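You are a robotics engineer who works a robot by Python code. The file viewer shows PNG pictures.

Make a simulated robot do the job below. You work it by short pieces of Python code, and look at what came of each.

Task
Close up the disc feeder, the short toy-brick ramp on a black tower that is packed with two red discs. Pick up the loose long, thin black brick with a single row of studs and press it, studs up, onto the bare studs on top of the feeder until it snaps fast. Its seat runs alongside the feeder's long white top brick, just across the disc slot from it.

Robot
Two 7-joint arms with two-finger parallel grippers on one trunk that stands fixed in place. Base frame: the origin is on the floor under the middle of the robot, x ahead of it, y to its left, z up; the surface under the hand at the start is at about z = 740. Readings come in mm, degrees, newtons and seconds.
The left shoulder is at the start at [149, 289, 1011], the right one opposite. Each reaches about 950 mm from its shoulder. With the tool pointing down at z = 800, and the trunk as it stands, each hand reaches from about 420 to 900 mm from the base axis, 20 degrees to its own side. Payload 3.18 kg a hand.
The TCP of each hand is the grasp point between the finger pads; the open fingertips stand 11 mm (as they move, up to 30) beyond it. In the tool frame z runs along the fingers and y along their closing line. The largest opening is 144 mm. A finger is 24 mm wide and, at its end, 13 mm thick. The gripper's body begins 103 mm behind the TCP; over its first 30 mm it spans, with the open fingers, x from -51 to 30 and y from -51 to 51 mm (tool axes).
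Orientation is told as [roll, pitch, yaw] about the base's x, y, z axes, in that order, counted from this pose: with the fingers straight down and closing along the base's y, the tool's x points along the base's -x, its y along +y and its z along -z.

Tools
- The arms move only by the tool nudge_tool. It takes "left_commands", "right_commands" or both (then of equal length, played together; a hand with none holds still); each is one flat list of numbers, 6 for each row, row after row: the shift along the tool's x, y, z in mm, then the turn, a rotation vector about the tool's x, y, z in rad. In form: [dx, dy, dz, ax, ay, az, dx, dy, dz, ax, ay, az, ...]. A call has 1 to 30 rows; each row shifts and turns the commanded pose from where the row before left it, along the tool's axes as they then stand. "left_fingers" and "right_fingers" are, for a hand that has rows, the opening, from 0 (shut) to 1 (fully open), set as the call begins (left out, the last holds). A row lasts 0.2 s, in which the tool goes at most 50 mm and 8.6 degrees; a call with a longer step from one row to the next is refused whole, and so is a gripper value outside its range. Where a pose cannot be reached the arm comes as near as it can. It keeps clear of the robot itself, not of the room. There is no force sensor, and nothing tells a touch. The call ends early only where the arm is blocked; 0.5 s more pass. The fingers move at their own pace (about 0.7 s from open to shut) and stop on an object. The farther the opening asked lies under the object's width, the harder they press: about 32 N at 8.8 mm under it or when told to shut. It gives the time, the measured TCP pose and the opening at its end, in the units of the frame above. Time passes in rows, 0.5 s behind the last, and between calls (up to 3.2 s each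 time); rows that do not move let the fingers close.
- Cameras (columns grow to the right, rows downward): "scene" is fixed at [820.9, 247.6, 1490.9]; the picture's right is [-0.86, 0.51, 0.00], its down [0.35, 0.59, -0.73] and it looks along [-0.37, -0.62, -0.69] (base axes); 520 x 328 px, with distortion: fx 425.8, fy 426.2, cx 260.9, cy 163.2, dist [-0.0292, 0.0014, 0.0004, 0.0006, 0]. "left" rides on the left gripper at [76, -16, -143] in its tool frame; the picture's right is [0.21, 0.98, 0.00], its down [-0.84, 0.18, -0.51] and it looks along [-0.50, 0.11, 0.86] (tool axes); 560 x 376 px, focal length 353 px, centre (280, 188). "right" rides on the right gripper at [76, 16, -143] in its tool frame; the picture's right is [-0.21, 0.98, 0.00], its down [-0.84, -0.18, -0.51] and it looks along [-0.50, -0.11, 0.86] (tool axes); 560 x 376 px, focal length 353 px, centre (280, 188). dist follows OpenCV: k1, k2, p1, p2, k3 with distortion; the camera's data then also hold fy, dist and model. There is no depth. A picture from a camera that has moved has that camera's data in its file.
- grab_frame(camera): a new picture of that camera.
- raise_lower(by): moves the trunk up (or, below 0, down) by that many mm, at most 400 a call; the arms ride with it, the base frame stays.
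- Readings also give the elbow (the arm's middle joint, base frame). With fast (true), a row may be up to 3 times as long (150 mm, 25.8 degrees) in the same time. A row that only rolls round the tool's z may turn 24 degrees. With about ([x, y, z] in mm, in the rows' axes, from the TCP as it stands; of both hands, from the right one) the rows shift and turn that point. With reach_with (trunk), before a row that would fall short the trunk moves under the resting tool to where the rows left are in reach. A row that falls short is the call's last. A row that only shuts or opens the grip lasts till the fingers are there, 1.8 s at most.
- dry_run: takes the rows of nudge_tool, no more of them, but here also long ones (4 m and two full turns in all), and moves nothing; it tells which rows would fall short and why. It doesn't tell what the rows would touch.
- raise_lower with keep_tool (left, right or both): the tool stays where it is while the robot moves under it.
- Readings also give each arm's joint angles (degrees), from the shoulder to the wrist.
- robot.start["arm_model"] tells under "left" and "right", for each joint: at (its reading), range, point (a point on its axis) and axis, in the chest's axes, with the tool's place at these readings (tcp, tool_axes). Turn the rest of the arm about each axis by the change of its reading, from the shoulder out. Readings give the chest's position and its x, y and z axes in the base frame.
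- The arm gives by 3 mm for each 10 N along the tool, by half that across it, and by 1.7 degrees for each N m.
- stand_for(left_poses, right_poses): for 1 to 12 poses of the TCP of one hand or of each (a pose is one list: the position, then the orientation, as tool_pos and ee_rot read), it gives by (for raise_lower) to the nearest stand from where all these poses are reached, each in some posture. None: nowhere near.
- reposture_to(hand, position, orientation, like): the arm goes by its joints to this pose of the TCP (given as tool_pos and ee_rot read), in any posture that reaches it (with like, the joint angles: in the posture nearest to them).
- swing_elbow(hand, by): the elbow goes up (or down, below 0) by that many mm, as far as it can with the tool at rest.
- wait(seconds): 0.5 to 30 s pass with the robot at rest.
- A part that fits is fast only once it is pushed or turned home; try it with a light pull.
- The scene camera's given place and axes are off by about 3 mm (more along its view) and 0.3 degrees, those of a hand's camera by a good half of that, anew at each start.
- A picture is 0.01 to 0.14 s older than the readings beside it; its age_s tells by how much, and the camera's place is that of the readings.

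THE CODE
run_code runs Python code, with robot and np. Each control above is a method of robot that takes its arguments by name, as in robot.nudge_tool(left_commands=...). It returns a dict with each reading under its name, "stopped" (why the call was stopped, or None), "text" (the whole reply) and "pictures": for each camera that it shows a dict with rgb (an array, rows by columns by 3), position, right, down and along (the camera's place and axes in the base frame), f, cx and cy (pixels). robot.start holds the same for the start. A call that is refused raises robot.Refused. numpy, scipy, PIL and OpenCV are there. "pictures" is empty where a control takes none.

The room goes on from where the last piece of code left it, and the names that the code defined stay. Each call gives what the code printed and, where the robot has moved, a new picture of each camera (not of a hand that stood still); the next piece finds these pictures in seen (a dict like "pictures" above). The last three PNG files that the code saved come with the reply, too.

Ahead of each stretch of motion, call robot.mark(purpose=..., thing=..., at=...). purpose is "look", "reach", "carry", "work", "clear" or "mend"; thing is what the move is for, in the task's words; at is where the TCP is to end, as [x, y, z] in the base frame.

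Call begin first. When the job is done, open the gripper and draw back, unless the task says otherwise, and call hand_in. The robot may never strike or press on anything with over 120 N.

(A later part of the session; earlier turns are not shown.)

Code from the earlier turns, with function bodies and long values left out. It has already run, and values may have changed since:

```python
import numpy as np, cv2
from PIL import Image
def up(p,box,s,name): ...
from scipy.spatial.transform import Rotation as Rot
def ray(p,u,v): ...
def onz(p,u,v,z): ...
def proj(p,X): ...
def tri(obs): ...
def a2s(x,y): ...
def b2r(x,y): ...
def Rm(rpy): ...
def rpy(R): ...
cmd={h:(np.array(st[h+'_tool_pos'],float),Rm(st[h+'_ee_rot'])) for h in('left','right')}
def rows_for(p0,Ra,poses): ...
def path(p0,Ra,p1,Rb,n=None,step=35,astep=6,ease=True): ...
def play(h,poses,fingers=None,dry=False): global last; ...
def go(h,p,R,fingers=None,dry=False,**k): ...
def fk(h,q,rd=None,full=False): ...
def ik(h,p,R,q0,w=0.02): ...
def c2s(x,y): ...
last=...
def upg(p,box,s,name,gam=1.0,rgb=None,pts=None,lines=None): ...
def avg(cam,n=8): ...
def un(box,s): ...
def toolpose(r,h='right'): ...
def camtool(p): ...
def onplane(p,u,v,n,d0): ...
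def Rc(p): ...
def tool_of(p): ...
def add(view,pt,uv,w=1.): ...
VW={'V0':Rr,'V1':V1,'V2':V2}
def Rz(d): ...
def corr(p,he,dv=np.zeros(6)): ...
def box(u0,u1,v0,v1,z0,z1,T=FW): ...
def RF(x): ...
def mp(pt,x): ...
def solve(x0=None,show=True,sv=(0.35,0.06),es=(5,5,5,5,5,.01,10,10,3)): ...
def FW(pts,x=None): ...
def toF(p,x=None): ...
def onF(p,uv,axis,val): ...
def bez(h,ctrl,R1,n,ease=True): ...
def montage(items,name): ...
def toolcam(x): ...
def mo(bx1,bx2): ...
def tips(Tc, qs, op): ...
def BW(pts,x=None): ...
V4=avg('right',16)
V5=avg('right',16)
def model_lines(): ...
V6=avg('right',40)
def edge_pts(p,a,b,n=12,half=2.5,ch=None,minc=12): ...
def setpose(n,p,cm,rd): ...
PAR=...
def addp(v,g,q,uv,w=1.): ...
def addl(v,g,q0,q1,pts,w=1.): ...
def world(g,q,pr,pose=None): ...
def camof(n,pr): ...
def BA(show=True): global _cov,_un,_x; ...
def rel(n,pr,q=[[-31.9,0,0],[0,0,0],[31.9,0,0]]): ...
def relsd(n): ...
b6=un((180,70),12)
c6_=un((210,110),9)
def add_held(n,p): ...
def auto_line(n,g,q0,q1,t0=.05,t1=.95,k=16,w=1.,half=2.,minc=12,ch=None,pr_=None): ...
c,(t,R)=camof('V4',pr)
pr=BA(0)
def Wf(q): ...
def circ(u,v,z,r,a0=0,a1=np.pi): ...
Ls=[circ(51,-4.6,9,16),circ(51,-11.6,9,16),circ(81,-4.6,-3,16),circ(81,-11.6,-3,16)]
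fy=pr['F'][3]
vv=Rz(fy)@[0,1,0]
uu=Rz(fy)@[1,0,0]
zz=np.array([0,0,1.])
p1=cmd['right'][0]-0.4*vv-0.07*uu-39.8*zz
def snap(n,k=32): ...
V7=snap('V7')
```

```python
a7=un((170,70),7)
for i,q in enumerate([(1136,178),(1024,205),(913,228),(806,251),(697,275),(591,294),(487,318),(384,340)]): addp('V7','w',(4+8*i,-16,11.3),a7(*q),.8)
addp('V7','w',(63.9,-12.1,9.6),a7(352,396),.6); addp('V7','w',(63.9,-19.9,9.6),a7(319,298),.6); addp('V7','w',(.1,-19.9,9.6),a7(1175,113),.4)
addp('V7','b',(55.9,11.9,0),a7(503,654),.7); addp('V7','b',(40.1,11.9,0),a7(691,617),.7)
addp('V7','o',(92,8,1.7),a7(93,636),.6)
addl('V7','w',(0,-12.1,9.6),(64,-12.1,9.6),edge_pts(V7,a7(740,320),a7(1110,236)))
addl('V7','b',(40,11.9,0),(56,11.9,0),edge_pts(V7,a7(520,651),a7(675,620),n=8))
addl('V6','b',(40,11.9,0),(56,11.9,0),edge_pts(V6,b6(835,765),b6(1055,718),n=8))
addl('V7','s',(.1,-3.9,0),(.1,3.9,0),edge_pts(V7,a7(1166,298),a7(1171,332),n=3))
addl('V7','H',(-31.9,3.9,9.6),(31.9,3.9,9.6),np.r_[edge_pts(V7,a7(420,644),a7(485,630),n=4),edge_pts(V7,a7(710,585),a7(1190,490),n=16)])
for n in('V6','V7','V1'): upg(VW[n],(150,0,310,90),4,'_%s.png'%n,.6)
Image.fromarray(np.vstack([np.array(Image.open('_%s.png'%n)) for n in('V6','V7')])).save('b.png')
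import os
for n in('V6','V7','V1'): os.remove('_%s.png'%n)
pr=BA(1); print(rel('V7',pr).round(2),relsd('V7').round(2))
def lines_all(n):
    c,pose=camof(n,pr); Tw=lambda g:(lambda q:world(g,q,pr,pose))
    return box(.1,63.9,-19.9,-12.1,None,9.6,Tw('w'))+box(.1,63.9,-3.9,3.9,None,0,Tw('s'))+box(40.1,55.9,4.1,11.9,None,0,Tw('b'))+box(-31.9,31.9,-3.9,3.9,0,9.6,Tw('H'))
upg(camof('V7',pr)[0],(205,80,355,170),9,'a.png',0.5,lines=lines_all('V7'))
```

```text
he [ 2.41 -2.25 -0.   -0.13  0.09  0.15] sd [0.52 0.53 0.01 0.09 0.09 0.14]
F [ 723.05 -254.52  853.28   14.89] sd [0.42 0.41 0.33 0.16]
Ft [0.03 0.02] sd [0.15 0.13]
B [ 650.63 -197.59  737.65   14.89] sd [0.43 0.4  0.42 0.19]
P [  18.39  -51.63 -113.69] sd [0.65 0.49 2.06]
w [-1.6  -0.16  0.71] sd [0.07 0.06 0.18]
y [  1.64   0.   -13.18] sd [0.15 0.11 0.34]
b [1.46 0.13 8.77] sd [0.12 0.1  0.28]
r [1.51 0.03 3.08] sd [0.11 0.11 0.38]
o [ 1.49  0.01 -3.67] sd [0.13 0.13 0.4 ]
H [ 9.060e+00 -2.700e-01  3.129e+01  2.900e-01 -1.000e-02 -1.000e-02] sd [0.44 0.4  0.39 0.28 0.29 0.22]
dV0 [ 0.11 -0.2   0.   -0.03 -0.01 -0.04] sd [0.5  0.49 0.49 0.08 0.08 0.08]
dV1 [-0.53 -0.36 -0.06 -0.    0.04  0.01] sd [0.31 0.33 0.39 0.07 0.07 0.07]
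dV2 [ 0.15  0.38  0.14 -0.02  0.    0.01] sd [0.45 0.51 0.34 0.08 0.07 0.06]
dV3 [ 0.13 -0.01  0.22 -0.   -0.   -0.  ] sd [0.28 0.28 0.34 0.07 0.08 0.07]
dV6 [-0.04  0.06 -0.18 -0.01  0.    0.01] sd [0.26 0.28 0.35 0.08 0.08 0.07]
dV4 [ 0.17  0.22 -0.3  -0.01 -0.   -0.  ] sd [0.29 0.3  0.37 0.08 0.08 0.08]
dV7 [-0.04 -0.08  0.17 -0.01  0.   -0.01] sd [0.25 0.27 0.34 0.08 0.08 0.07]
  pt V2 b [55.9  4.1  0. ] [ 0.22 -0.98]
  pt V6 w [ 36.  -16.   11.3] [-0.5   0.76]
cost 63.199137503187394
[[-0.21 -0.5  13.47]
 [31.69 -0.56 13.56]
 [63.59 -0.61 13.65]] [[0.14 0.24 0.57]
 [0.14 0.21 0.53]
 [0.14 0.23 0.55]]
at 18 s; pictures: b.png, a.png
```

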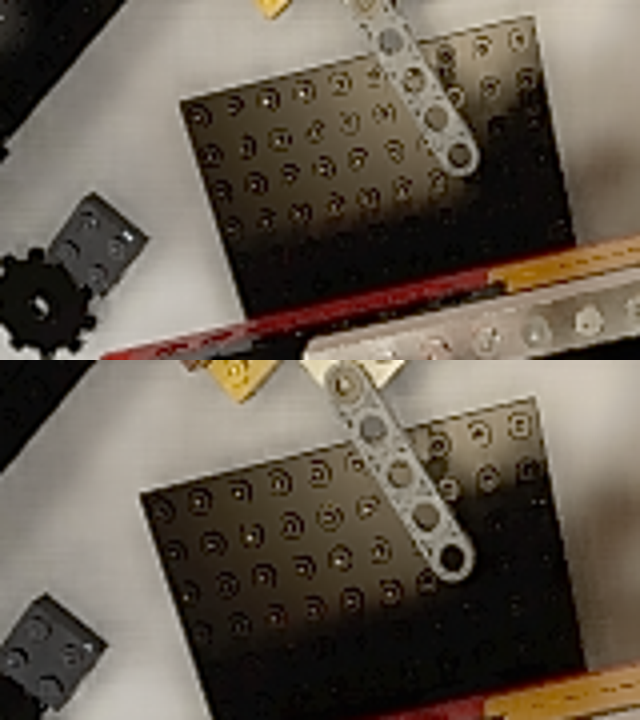

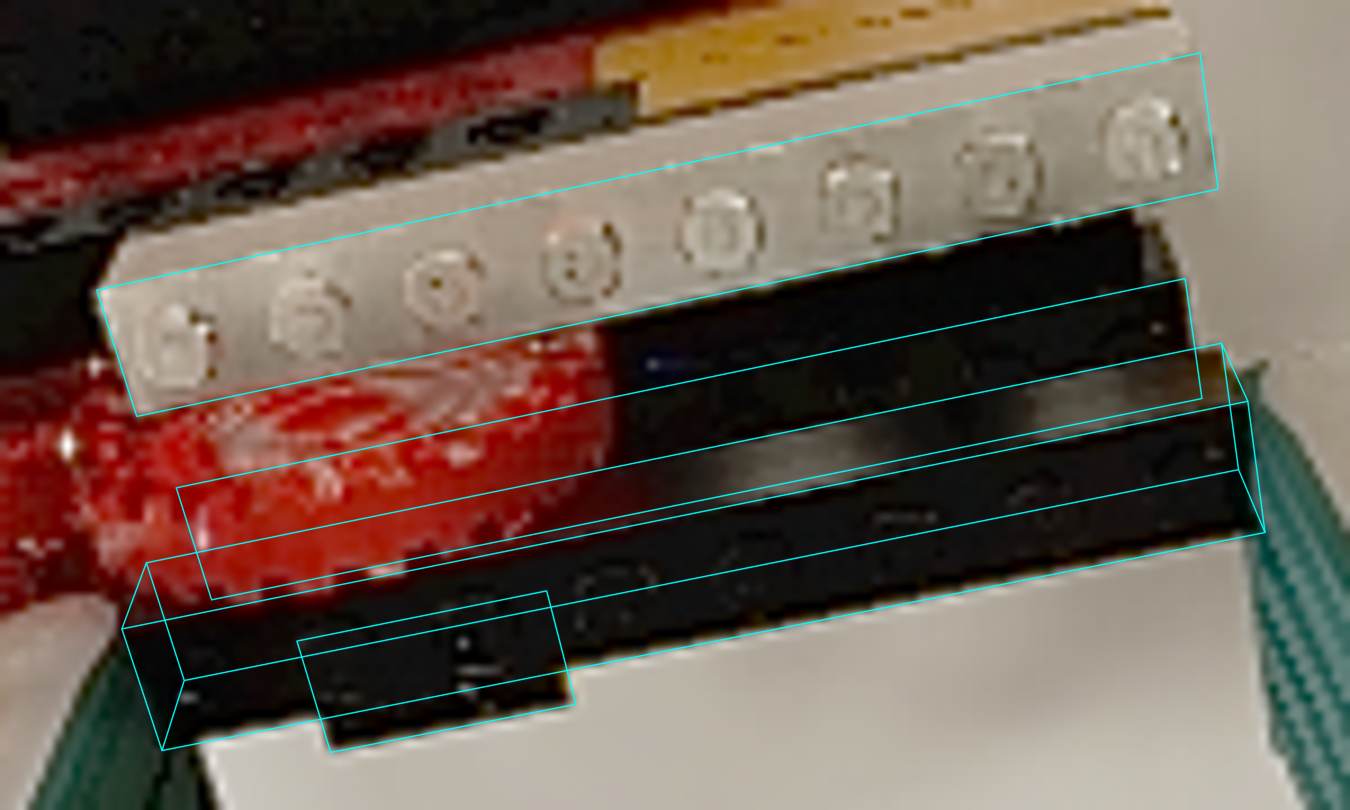

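```python
p1=cmd['right'][0]+0.35*vv+0.3*uu-9.7*zz
r=go('right',p1,Rm([0,0,104.88]),n=4)
V8=snap('V8')
upg(V8,(170,80,370,195),7,'a.png',0.5)
```

```text
t 19.9 stopped None pos [752.0, -237.4, 888.9] rot [-0.2, 0.3, 104.8] open 63.7 | cmd [ 751.4 -237.4  888.4] [  0.     0.   104.88]
frame sd 5.098057354272194
cam-tool [ 751.98 -237.26  888.5 ] [ -0.26   0.13 104.75]
at 20 s; pictures: scene, right, a.png
```

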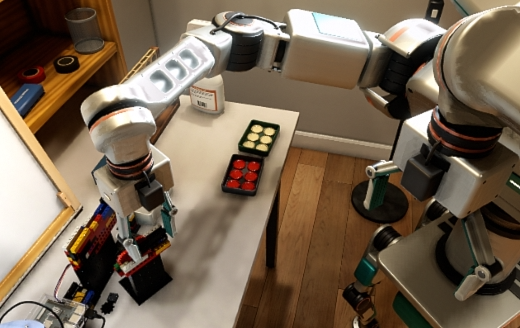

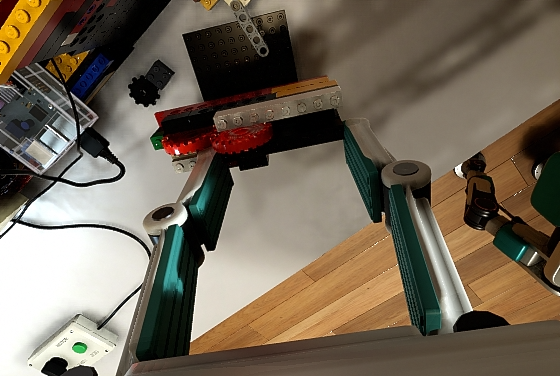

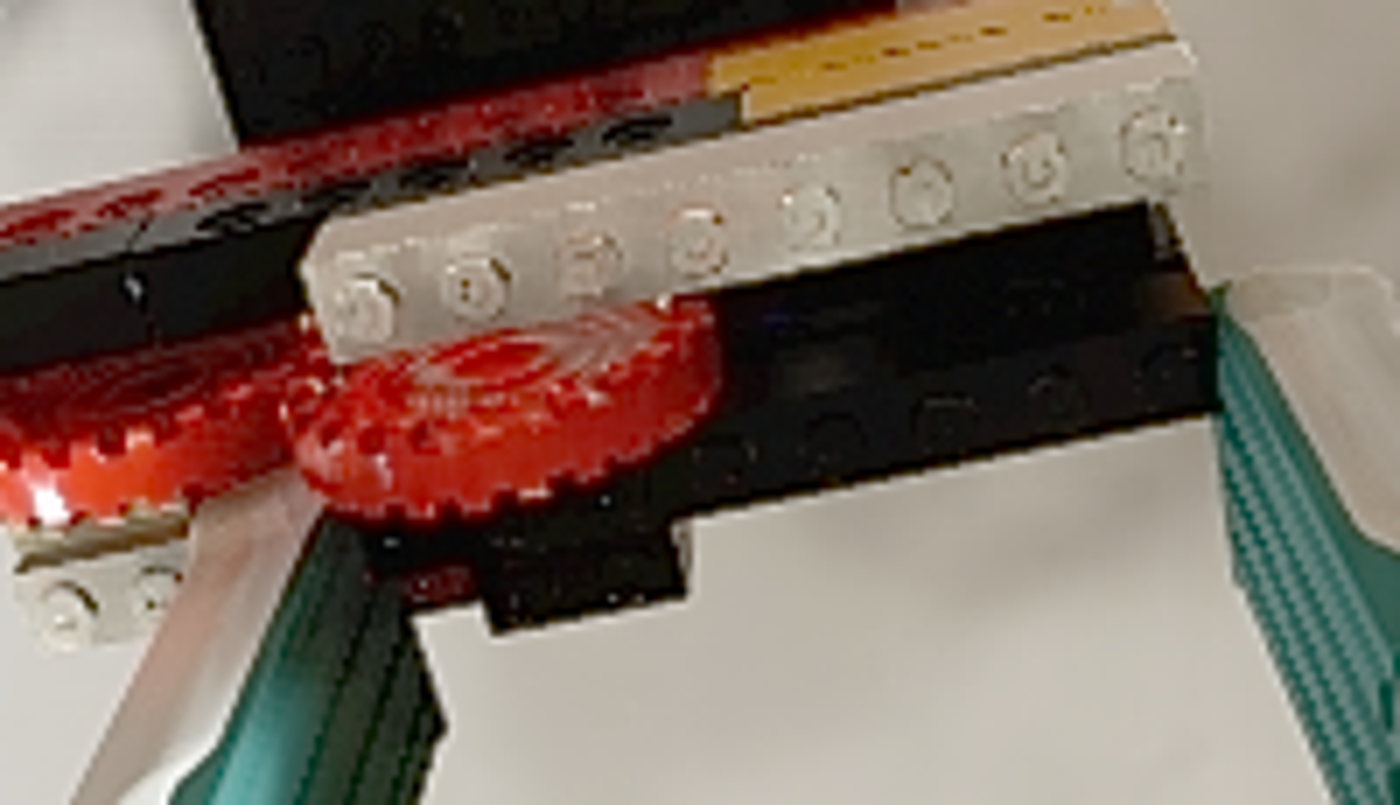

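```python
a8=un((170,80),7)
for i,q in enumerate([(1155,146),(1038,169),(923,193),(809,217),(698,241),(587,264),(477,286),(367,309)]): addp('V8','w',(4+8*i,-16,11.3),a8(*q),.8)
addp('V8','w',(63.9,-12.1,9.6),a8(335,367),.6); addp('V8','w',(63.9,-19.9,9.6),a8(301,266),.6)
addp('V8','b',(55.9,11.9,0),a8(493,638),.7); addp('V8','b',(40.1,11.9,0),a8(689,598),.7)
addp('V8','o',(92,8,1.7),a8(66,615),.6); addp('V8','o',(84,8,1.7),a8(157,594),.4)
addl('V8','w',(0,-12.1,9.6),(64,-12.1,9.6),edge_pts(V8,a8(740,286),a8(1130,205)))
addl('V8','b',(40,11.9,0),(56,11.9,0),edge_pts(V8,a8(510,634),a8(670,601),n=8))
addl('V8','H',(-31.9,3.9,9.6),(31.9,3.9,9.6),edge_pts(V8,a8(720,513),a8(1190,420),n=16))
# base plate corners tie the views together
pb=un((150,0),4)
addp('V6','P',(79.8,0,0),pb(180,100),.5); addp('V6','P',(0,0,0),pb(534,15),.5)
addp('V7','P',(79.8,0,0),pb(140,494-360),.5); addp('V7','P',(0,0,0),pb(537,396-360),.5)
pr=BA(1); print(rel('V8',pr).round(2),relsd('V8').round(2)); print(rel('V7',pr).round(2))
upg(camof('V8',pr)[0],(205,80,355,175),9,'a.png',0.5,lines=lines_all('V8'))
S8=avg('scene',12); upg(S8,(105,205,185,290),12,'b.png',0.5)
```

```text
he [ 2.5  -2.2  -0.   -0.12  0.07  0.14] sd [0.52 0.52 0.01 0.09 0.09 0.14]
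F [ 723.12 -254.46  853.27   14.89] sd [0.41 0.41 0.31 0.16]
Ft [0.06 0.04] sd [0.15 0.13]
B [ 650.66 -197.55  737.67   14.91] sd [0.42 0.4  0.41 0.19]
P [  18.32  -51.86 -113.25] sd [0.4  0.4  1.35]
w [-1.6  -0.17  0.69] sd [0.07 0.06 0.18]
y [ 1.63e+00 -1.00e-02 -1.32e+01] sd [0.14 0.11 0.34]
b [1.48 0.14 8.89] sd [0.11 0.1  0.27]
r [1.52 0.04 3.13] sd [0.11 0.11 0.38]
o [ 1.51  0.02 -3.64] sd [0.13 0.13 0.37]
H [ 9.080e+00 -2.500e-01  3.133e+01  3.100e-01 -3.000e-02  2.000e-02] sd [0.44 0.39 0.4  0.29 0.29 0.22]
dV0 [ 0.16 -0.22  0.03 -0.03 -0.02 -0.04] sd [0.5  0.49 0.49 0.08 0.08 0.08]
dV1 [-0.47 -0.32  0.02 -0.02  0.04 -0.  ] sd [0.29 0.31 0.38 0.07 0.07 0.07]
dV2 [ 0.17  0.44  0.11 -0.02  0.    0.01] sd [0.45 0.52 0.33 0.07 0.07 0.06]
dV3 [ 0.16  0.06  0.22 -0.01 -0.01  0.  ] sd [0.27 0.27 0.33 0.07 0.08 0.07]
dV6 [ 0.03  0.11 -0.16  0.01  0.    0.02] sd [0.24 0.26 0.33 0.07 0.07 0.07]
dV4 [ 0.2   0.3  -0.3  -0.01 -0.   -0.  ] sd [0.28 0.3  0.37 0.08 0.08 0.08]
dV7 [ 0.04 -0.02  0.23  0.    0.   -0.01] sd [0.23 0.25 0.32 0.07 0.07 0.07]
dV8 [-0.36 -0.34 -0.15 -0.02 -0.    0.01] sd [0.23 0.26 0.34 0.08 0.08 0.07]
  pt V2 b [55.9  4.1  0. ] [ 0.24 -0.98]
  pt V6 w [ 36.  -16.   11.3] [-0.5   0.74]
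cost 70.5940561398628
[[ 0.1  -0.22  3.77]
 [32.   -0.25  3.89]
 [63.9  -0.28  4.01]] [[0.15 0.24 0.58]
 [0.15 0.22 0.54]
 [0.15 0.24 0.55]]
[[-0.21 -0.52 13.48]
 [31.69 -0.56 13.59]
 [63.59 -0.6  13.7 ]]
frame sd 0.7028806865390284
at 20 s; pictures: a.png, b.png
```

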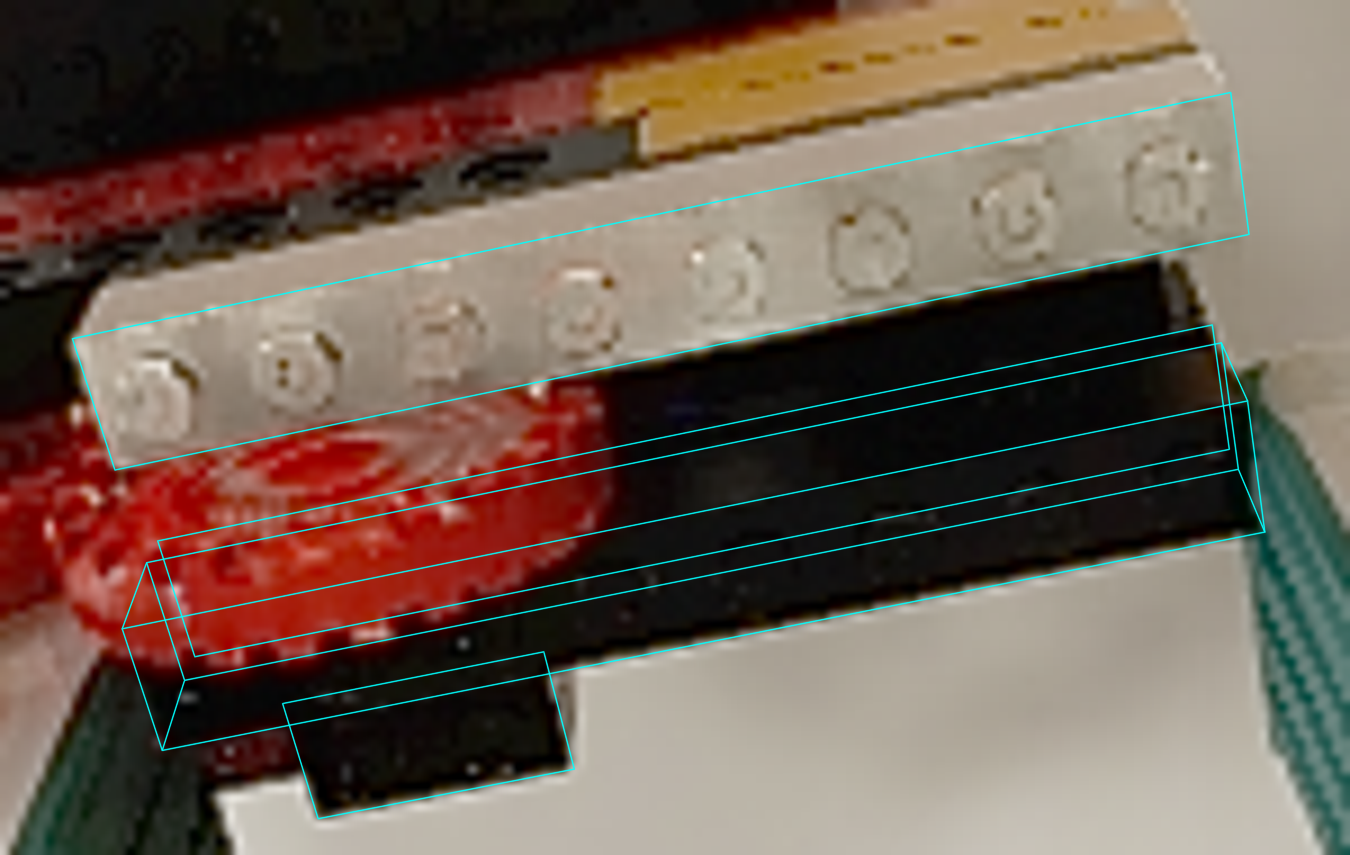

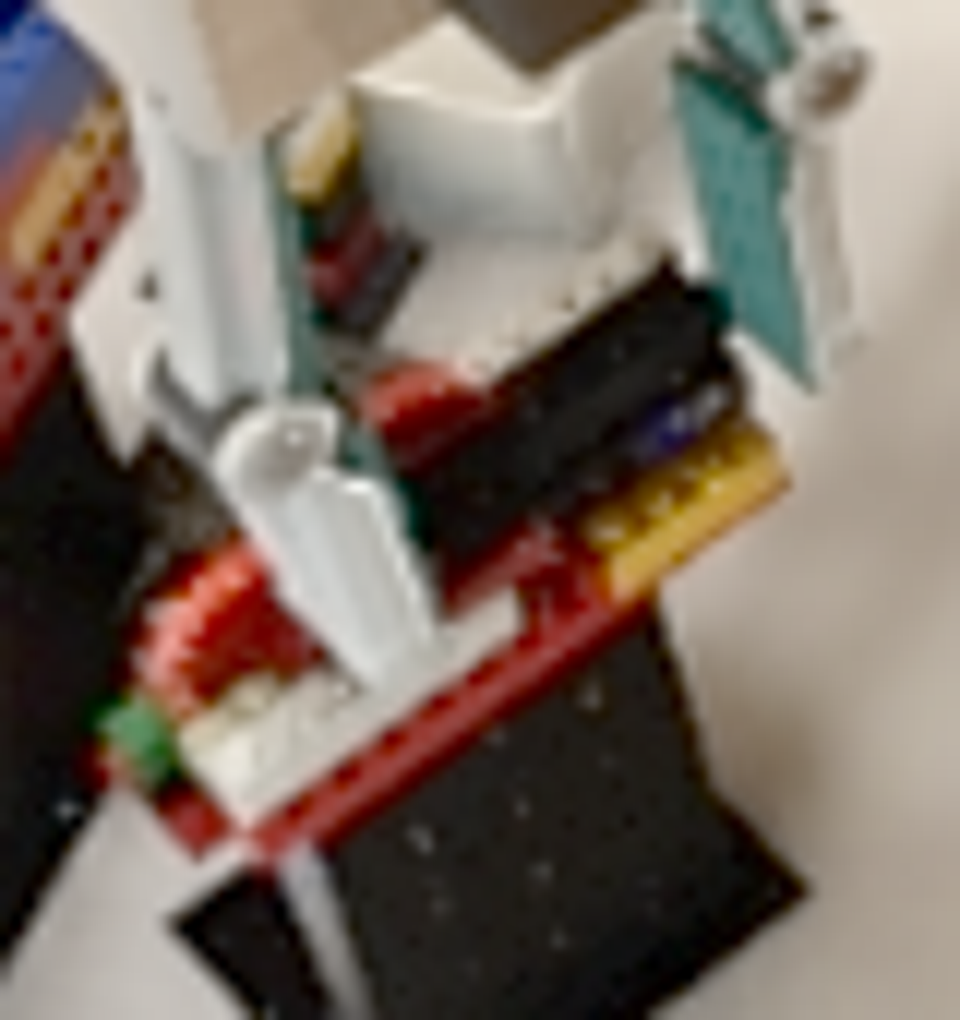

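```python
p1=cmd['right'][0]+0.15*vv-7.6*zz
robot.mark(purpose='work',thing='long thin black brick onto the feeder studs',at=[float(p1[0]),float(p1[1]),884.5])
r=go('right',p1,cmd['right'][1],n=5)
V9=avg('right',32); a,b=tool_of(V9); print('cam-tool',a.round(2),rpy(b).round(2))
upg(V9,(170,80,370,195),7,'a.png',0.5)
```

```text
t 21.0 stopped None pos [752.1, -237.9, 887.3] rot [-1.0, 0.3, 104.9] open 63.7 | cmd [ 751.4 -237.3  880.8] [  0.     0.   104.88]
frame sd 4.538001229245517
cam-tool [ 749.85 -236.55  887.34] [ -0.99   0.19 104.77]
at 21 s; pictures: scene, a.png
```

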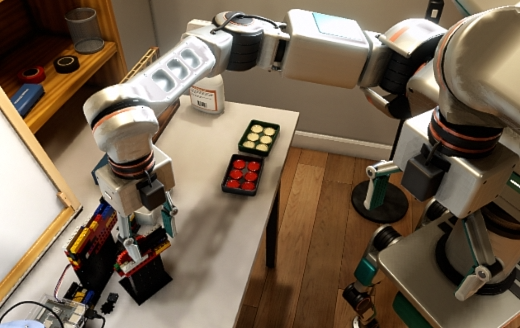

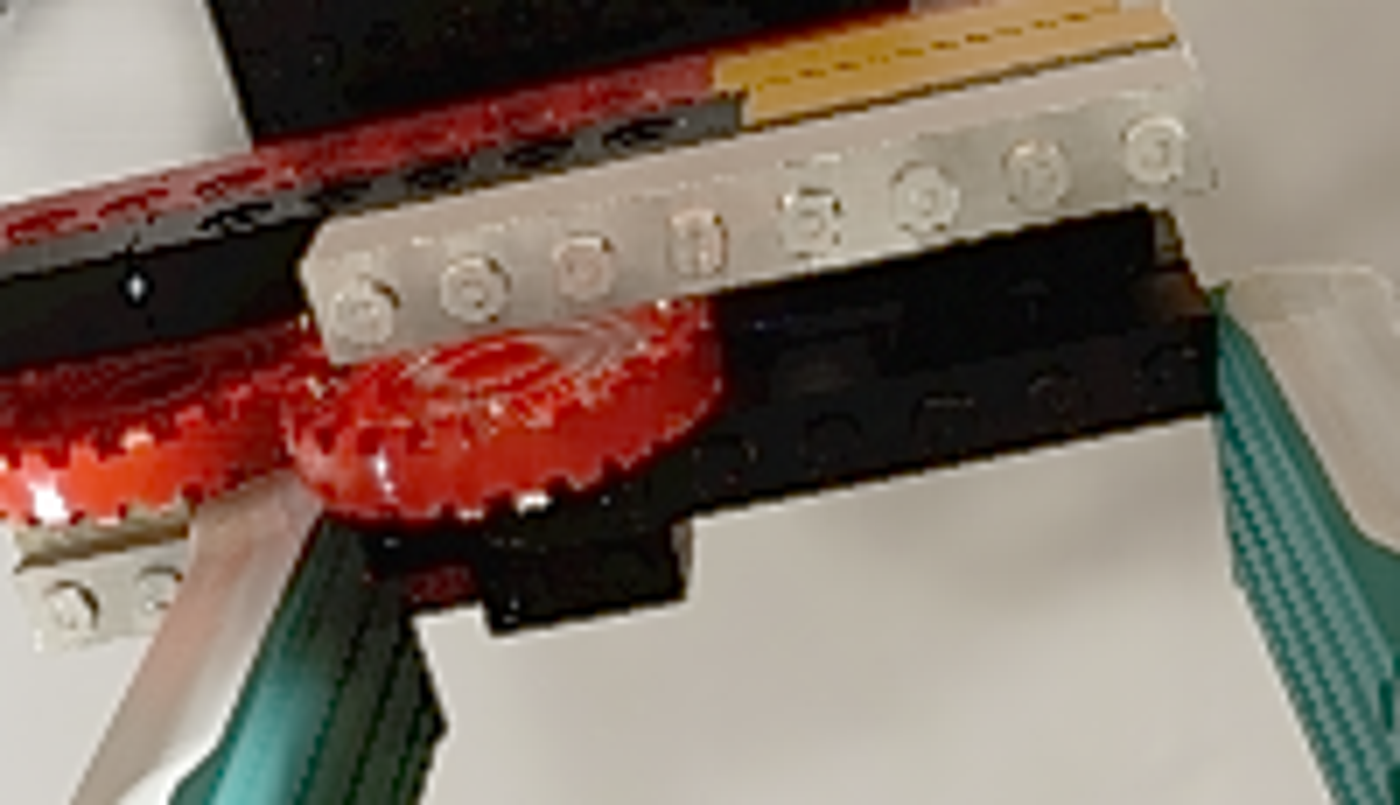

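```python
def setpose_contact(n,p,zsd=.6):
    setpose(n,p,None,(last['right_tool_pos'],last['right_ee_rot'])); PAR['d'+n]=(np.zeros(6),np.zeros(6),[.8,.8,zsd]+[.08]*3)
setpose_contact('V9',V9)
for i,q in enumerate([(1157,150),(1038,174),(924,198),(810,220),(696,243),(584,266),(474,290),(364,312)]): addp('V9','w',(4+8*i,-16,11.3),a8(*q),.8)
addp('V9','w',(63.9,-12.1,9.6),a8(333,368),.6); addp('V9','w',(63.9,-19.9,9.6),a8(299,267),.6)
addp('V9','b',(55.9,11.9,0),a8(493,639),.7); addp('V9','b',(40.1,11.9,0),a8(689,600),.7)
addp('V9','o',(92,8,1.7),a8(69,611),.6)
addl('V9','w',(0,-12.1,9.6),(64,-12.1,9.6),edge_pts(V9,a8(740,288),a8(1130,208)))
addl('V9','b',(40,11.9,0),(56,11.9,0),edge_pts(V9,a8(510,635),a8(670,602),n=8))
for nm,p in(('V6',V6),('V8',V8),('V9',V9)):
    e2=edge_pts(p,a8(720,513),a8(1190,420),n=16); print(nm,np.polyval(np.polyfit(e2[:,0],e2[:,1],1),[275,335]).round(2))
pr=BA(0); print(rel('V9',pr).round(2),relsd('V9').round(2),pr['dV9'].round(2)); print(rel('V8',pr).round(2))
print('finger tip corners (feeder frame)')
c,(t,R)=camof('V9',pr); F=pr['F']
for q in[(12,-31.9,28.4),(-12,-31.9,28.4),(12,-45,28.4)]: print((((R@np.array(q)+t)-F[:3])@Rz(F[3])).round(2))
S9=avg('scene',12)
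montage([(S8,(110,215,180,280),9,.5),(S9,(110,215,180,280),9,.5)],'b.png')
```

```text
V6 [152.36 140.49]
V8 [152.38 140.49]
V9 [152.37 140.49]
[[ 0.18 -0.13  2.42]
 [32.07 -0.17  3.01]
 [63.97 -0.2   3.6 ]] [[0.16 0.24 0.59]
 [0.16 0.22 0.54]
 [0.16 0.24 0.56]] [ 0.05 -0.42  0.19 -0.   -0.01 -0.01]
[[ 0.1  -0.21  3.77]
 [32.   -0.25  3.89]
 [63.9  -0.29  4.01]]
finger tip corners (feeder frame)
[63.65 -3.11  6.49]
[63.69 20.89  6.39]
[76.75 -3.13  6.72]
frame sd 0.7028337276990994
at 21 s; pictures: b.png
```

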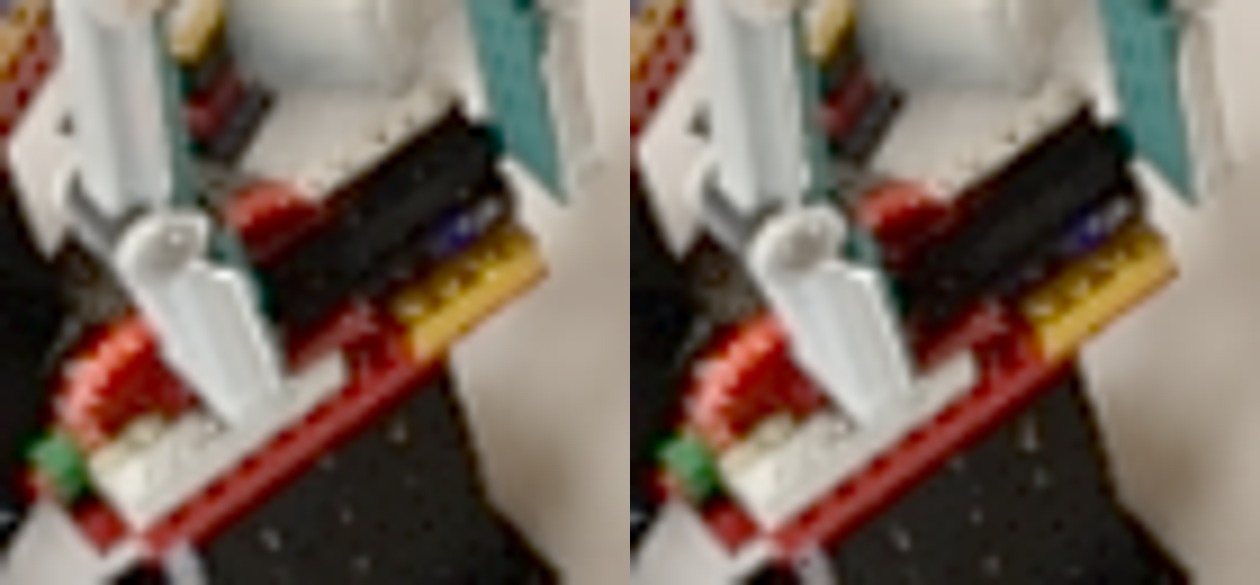

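```python
p1=cmd['right'][0]+6.8*zz
robot.mark(purpose='mend',thing='higher hold on the long thin black brick',at=[float(p1[0]),float(p1[1]),891.0])
r=go('right',p1,cmd['right'][1],n=2)
R1=cmd['right'][1]
r=play('right',[(p1,R1),(p1,R1),(p1+1.7*zz,R1),(p1+3.4*zz,R1)],fingers=70/144)
V10=snap('V10')
upg(V10,(170,80,370,195),7,'a.png',0.5)
```

```text
t 21.9 stopped None pos [752.5, -237.7, 887.8] rot [-0.4, 0.3, 104.8] open 63.7 | cmd [ 751.4 -237.3  887.6] [  0.     0.   104.88]
t 23.5 stopped None pos [750.5, -237.7, 890.7] rot [0.0, -0.1, 104.8] open 69.7 | cmd [ 751.4 -237.3  891. ] [  0.     0.   104.88]
frame sd 3.78844364653853
cam-tool [ 750.7  -237.91  891.42] [  0.    -0.17 104.72]
at 23 s; pictures: scene, right, a.png
```

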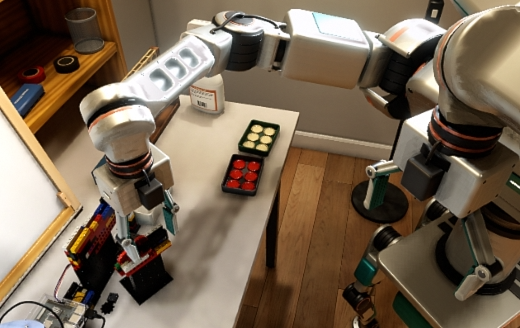

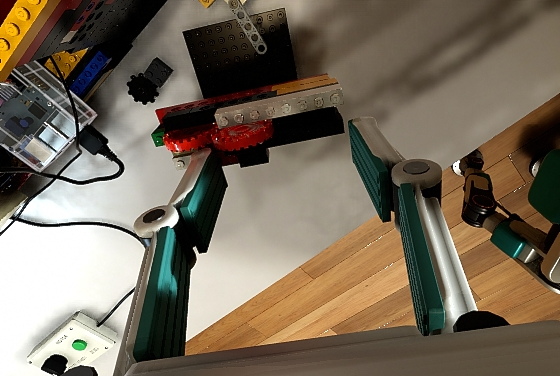

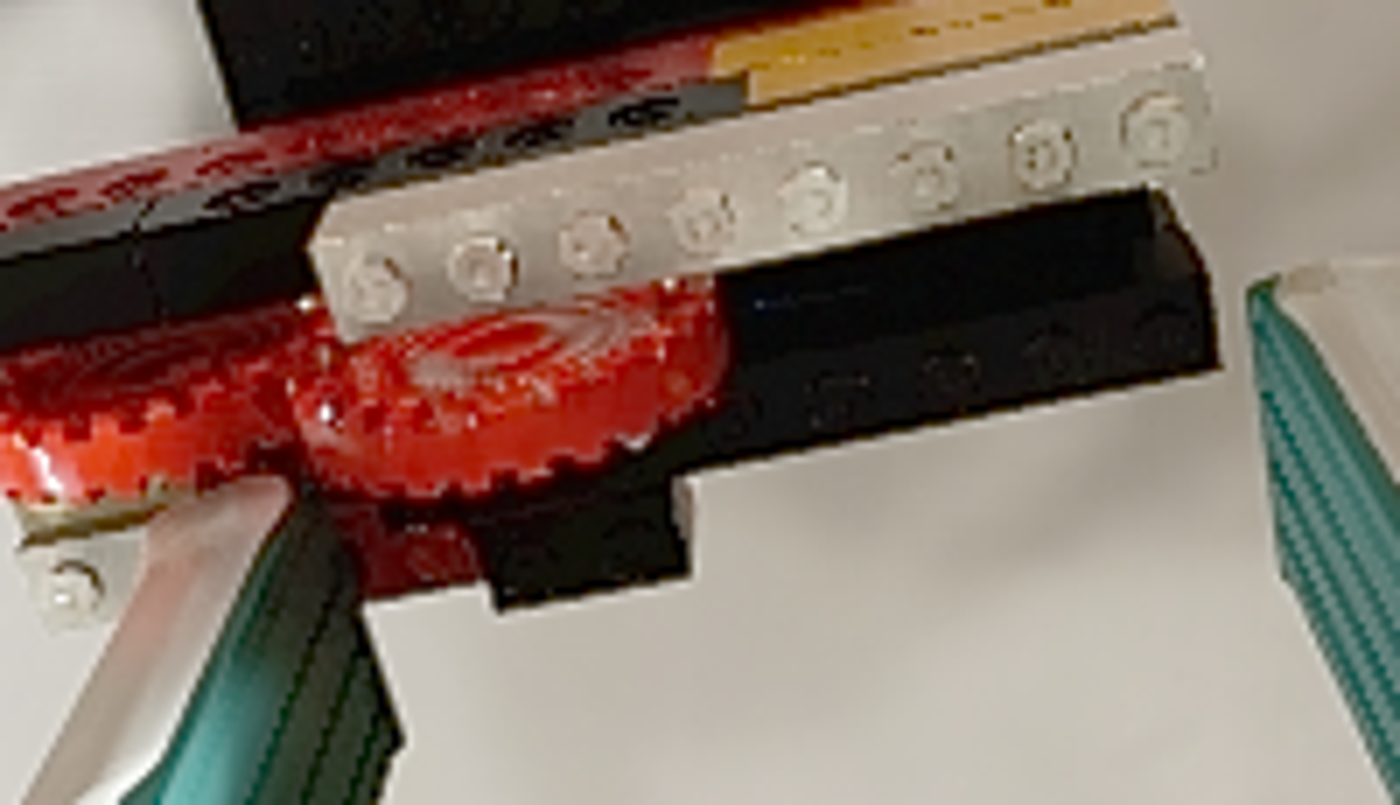

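```python
for i,q in enumerate([(1157,131),(1042,153),(927,176),(814,199),(703,221),(592,244),(483,266),(374,289)]): addp('V10','w',(4+8*i,-16,11.3),a8(*q),.8)
addp('V10','w',(63.9,-12.1,9.6),a8(343,345),.6); addp('V10','w',(63.9,-19.9,9.6),a8(308,246),.6)
addp('V10','b',(55.9,11.9,0),a8(498,615),.7); addp('V10','b',(40.1,11.9,0),a8(694,576),.7)
addp('V10','o',(92,8,1.7),a8(74,592),.6)
addl('V10','w',(0,-12.1,9.6),(64,-12.1,9.6),edge_pts(V10,a8(745,268),a8(1130,189)))
addl('V10','b',(40,11.9,0),(56,11.9,0),edge_pts(V10,a8(515,611),a8(675,579),n=8))
pr=BA(0)
def Fcam(n):
    c,_=camof(n,pr); F=pr['F']; R=Rot.from_euler('xyz',[*pr['Ft'],F[3]],degrees=True).as_matrix()
    return dict(c,position=(c['position']-F[:3])@R,right=c['right']@R,down=c['down']@R,along=c['along']@R)
def edge_report(n,a,b,corner=None):
    c=Fcam(n); e=edge_pts(VW[n],a,b,n=16); Q=np.array([onplane(c,*q,[0,1,0],3.9) for q in e])
    k=np.polyfit(Q[:,0],Q[:,2]-9.6,1); print(n,'gap if v=0, at u=0,32,64:',np.polyval(k,[0,32,64]).round(2), 'corner',None if corner is None else onplane(c,*corner,[0,1,0],3.9).round(2))
edge_report('V10',a8(710,471),a8(1200,373),a8(1223,369))
edge_report('V9',a8(720,513),a8(1190,420)); edge_report('V8',a8(720,513),a8(1190,420))
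print('phantom held',rel('V10',pr).round(2))
c=Fcam('V10'); I=lambda q:np.array(q,float)
upg(c,(205,80,355,175),9,'a.png',0.4,lines=box(.1,63.9,-3.9,3.9,0,9.6,I))
upg(c,(290,95,355,150),18,'b.png',0.35)
```

```text
V10 gap if v=0, at u=0,32,64: [-1.21 -1.36 -1.5 ] corner [-0.45  3.9   8.12]
V9 gap if v=0, at u=0,32,64: [1.97 2.55 3.13] corner None
V8 gap if v=0, at u=0,32,64: [3.12 3.22 3.32] corner None
phantom held [[ 0.45  0.14  6.37]
 [32.35  0.2   6.45]
 [64.25  0.27  6.53]]
at 23 s; pictures: a.png, b.png
```

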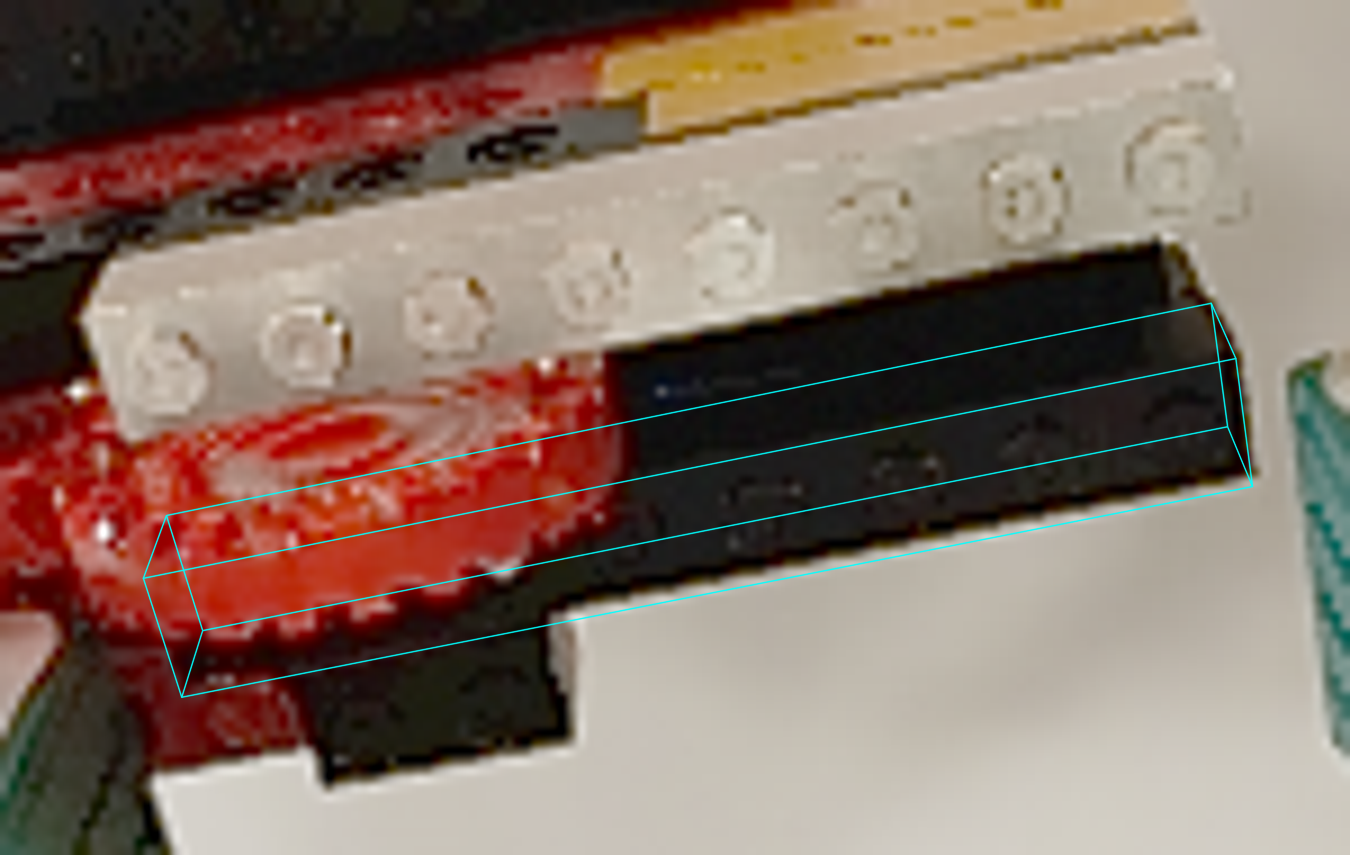

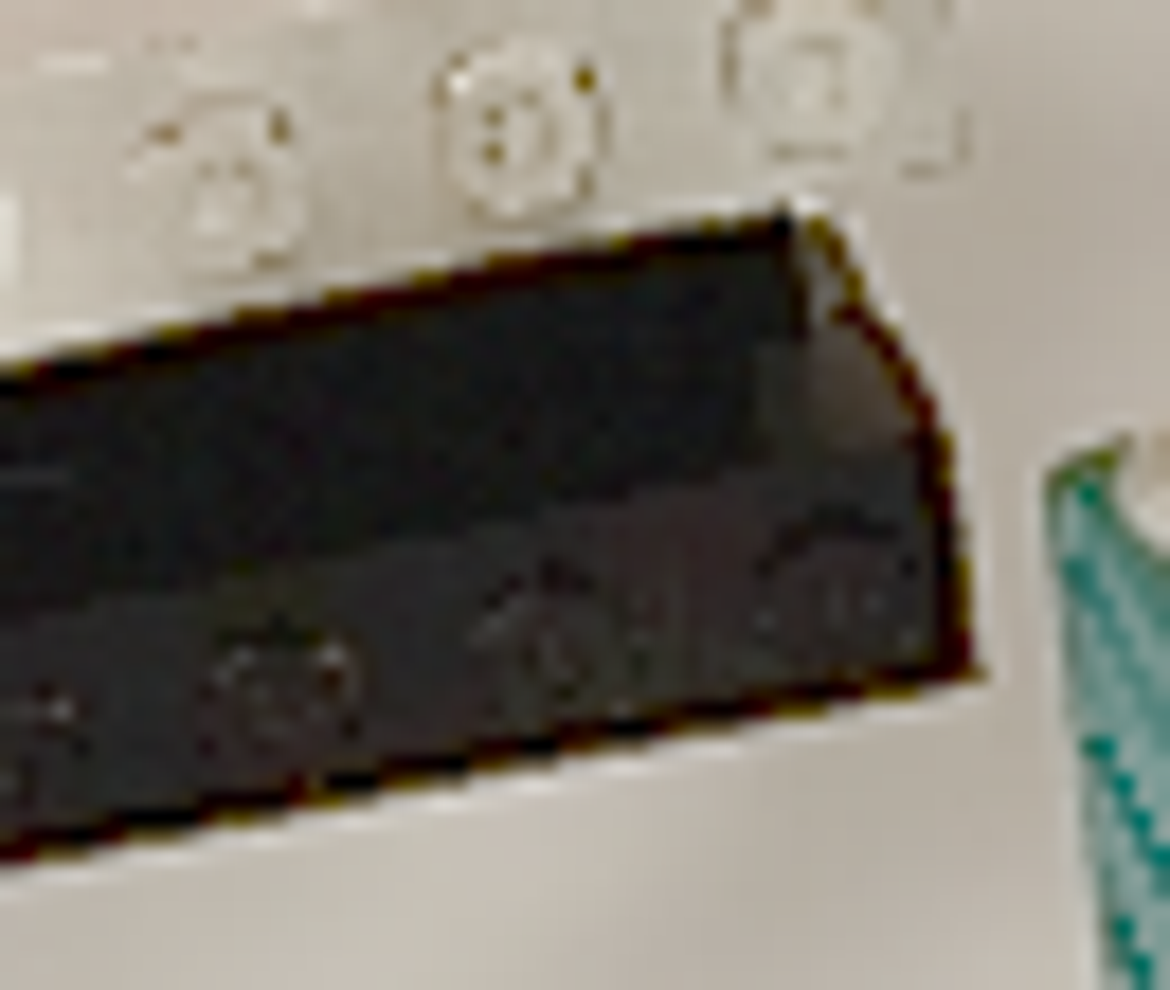

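```python
R1=cmd['right'][1]; p1=cmd['right'][0]+9*zz
robot.mark(purpose='reach',thing='top of the long thin black brick, to press it',at=[float(x) for x in (p1-3.3*uu)])
r=go('right',p1,R1,n=2)
r=play('right',path(p1,R1,p1-3.3*uu,R1,n=4),fingers=0.0)
V11=snap('V11')
upg(V11,(170,70,370,185),7,'a.png',0.5)
```

```text
t 24.2 stopped None pos [750.9, -237.6, 900.3] rot [0.0, -0.1, 104.8] open 69.7 | cmd [ 751.4 -237.3  900. ] [  0.     0.   104.88]
t 26.2 stopped None pos [748.4, -237.9, 900.4] rot [0.0, -0.1, 104.8] open 0.0 | cmd [ 748.2 -238.1  900. ] [  0.     0.   104.88]
frame sd 4.079785639014419
cam-tool [ 748.66 -237.48  899.14] [-1.0000e-02 -1.8000e-01  1.0476e+02]
at 26 s; pictures: scene, right, a.png
```

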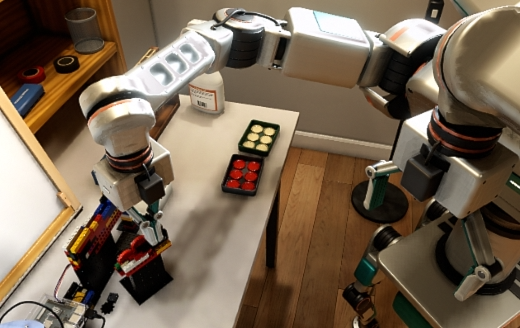

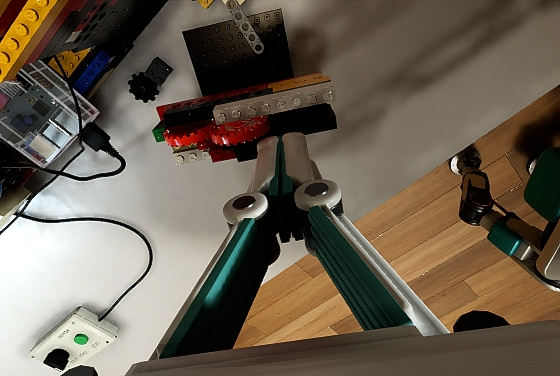

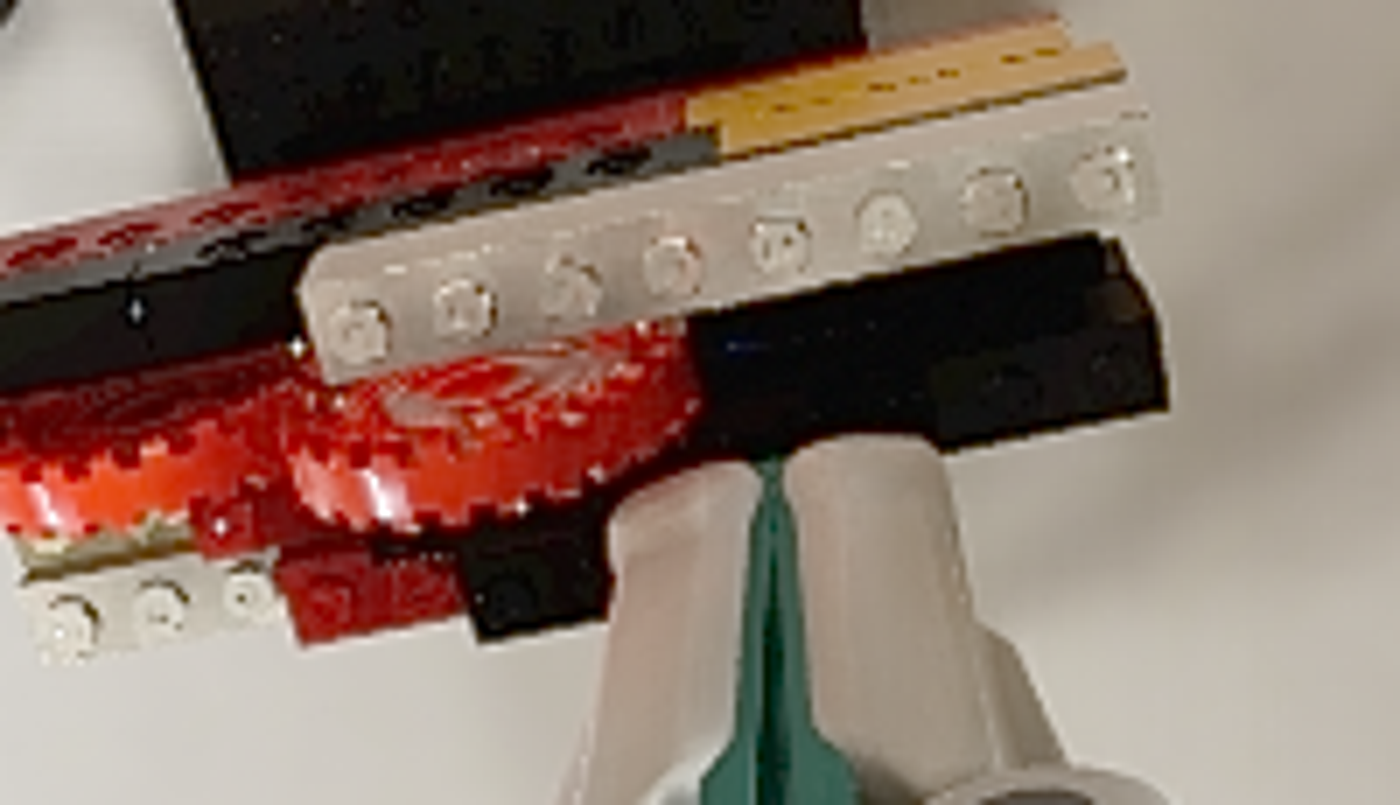

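```python
for i,q in enumerate([(1104,179),(995,202),(886,223),(779,245),(673,267),(569,288),(464,310),(360,331)]): addp('V11','w',(4+8*i,-16,11.3),a7(*q),.8)
addp('V11','w',(63.9,-12.1,9.6),a7(329,387),.6); addp('V11','w',(63.9,-19.9,9.6),a7(296,290),.6)
addp('V11','b',(55.9,11.9,0),a7(478,646),.7); addp('V11','r',(71.9,11.9,0),a7(300,648),.6)
addp('V11','o',(92,8,1.7),a7(69,625),.6); addp('V11','o',(84,8,1.7),a7(160,608),.6)
addl('V11','w',(0,-12.1,9.6),(64,-12.1,9.6),edge_pts(V11,a7(710,313),a7(1080,236)))
addl('V11','b',(40,11.9,0),(56,11.9,0),edge_pts(V11,a7(495,642),a7(590,623),n=6))
pr=BA(0)
edge_report('V11',a7(965,450),a7(1150,412),a7(1171,409))
c,(t,R)=camof('V11',pr); F=pr['F']
print('TCP in feeder frame',((t-F[:3])@Rz(F[3])).round(2))
Tc=toolcam(np.r_[pr['he']]); 
print('pad tip',onplane(Tc,*a7(771,452),[1,0,0],12).round(2))
for q in[(12,0,29),(12,13,29),(12,-13,29),(-12,0,29)]: print((((R@np.array(q)+t)-F[:3])@Rz(F[3])).round(2))
S11=avg('scene',12); upg(S11,(105,205,185,310),10,'b.png',0.5)
```

```text
V11 gap if v=0, at u=0,32,64: [-1.31 -1.36 -1.4 ] corner [-0.37  3.9   8.16]
TCP in feeder frame [29.37  8.75 46.64]
pad tip [12.   -0.41 28.01]
[29.41 -3.2  17.62]
[16.41 -3.23 17.61]
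[42.41 -3.18 17.62]
[29.36 20.8  17.66]
frame sd 0.7029596446180765
at 26 s; pictures: b.png
```

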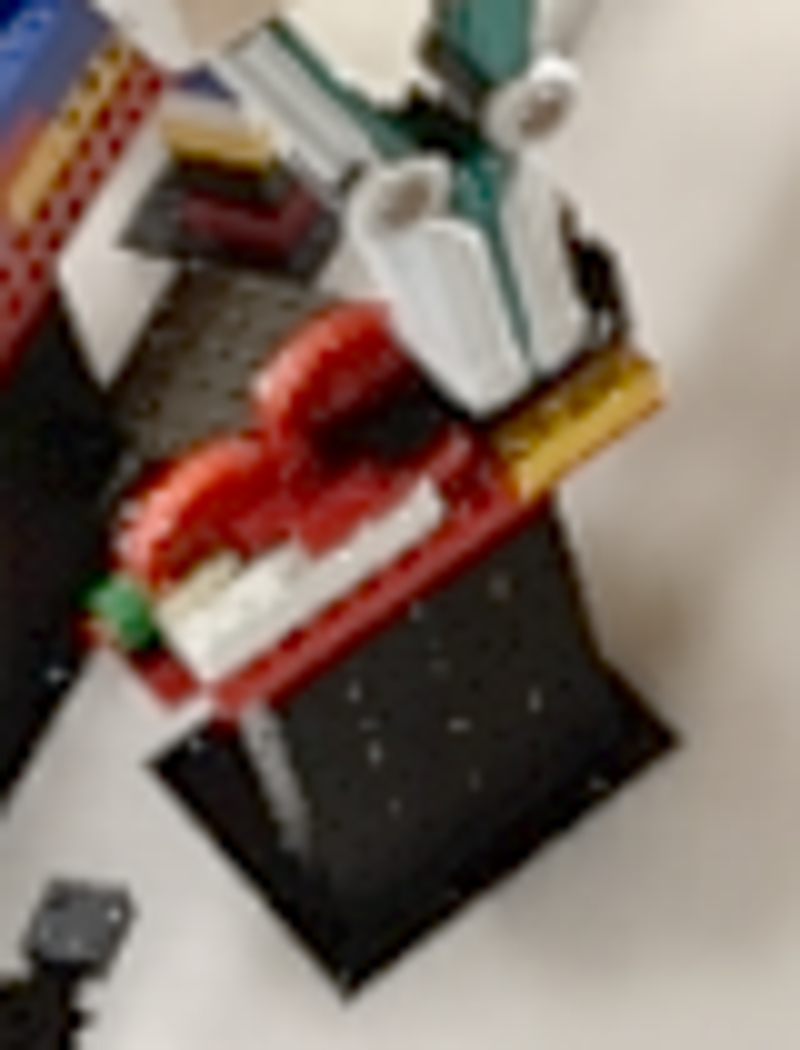

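```python
p0=cmd['right'][0].copy(); p1=p0+0.5*vv-15*zz
robot.mark(purpose='work',thing='long thin black brick, pressed onto the studs',at=[float(p1[0]),float(p1[1]),893.5])
ps=[(p0+0.5*vv*min(1,k/2)-d*zz,R1) for k,d in enumerate([2,4.5,7,9.5,12,14,15],1)]
r=play('right',ps)
V12=avg('right',32); a,b=tool_of(V12); print('cam-tool',a.round(2),rpy(b).round(2))
upg(V12,(170,70,370,185),7,'a.png',0.5)
```

```text
t 27.7 stopped None pos [747.8, -236.9, 892.3] rot [-0.3, 0.0, 104.9] open 0.0 | cmd [ 748.1 -237.7  885. ] [  0.     0.   104.88]
frame sd 3.751683771314719
cam-tool [ 747.98 -237.78  892.85] [-3.700e-01  4.000e-02  1.049e+02]
at 28 s; pictures: scene, right, a.png
```

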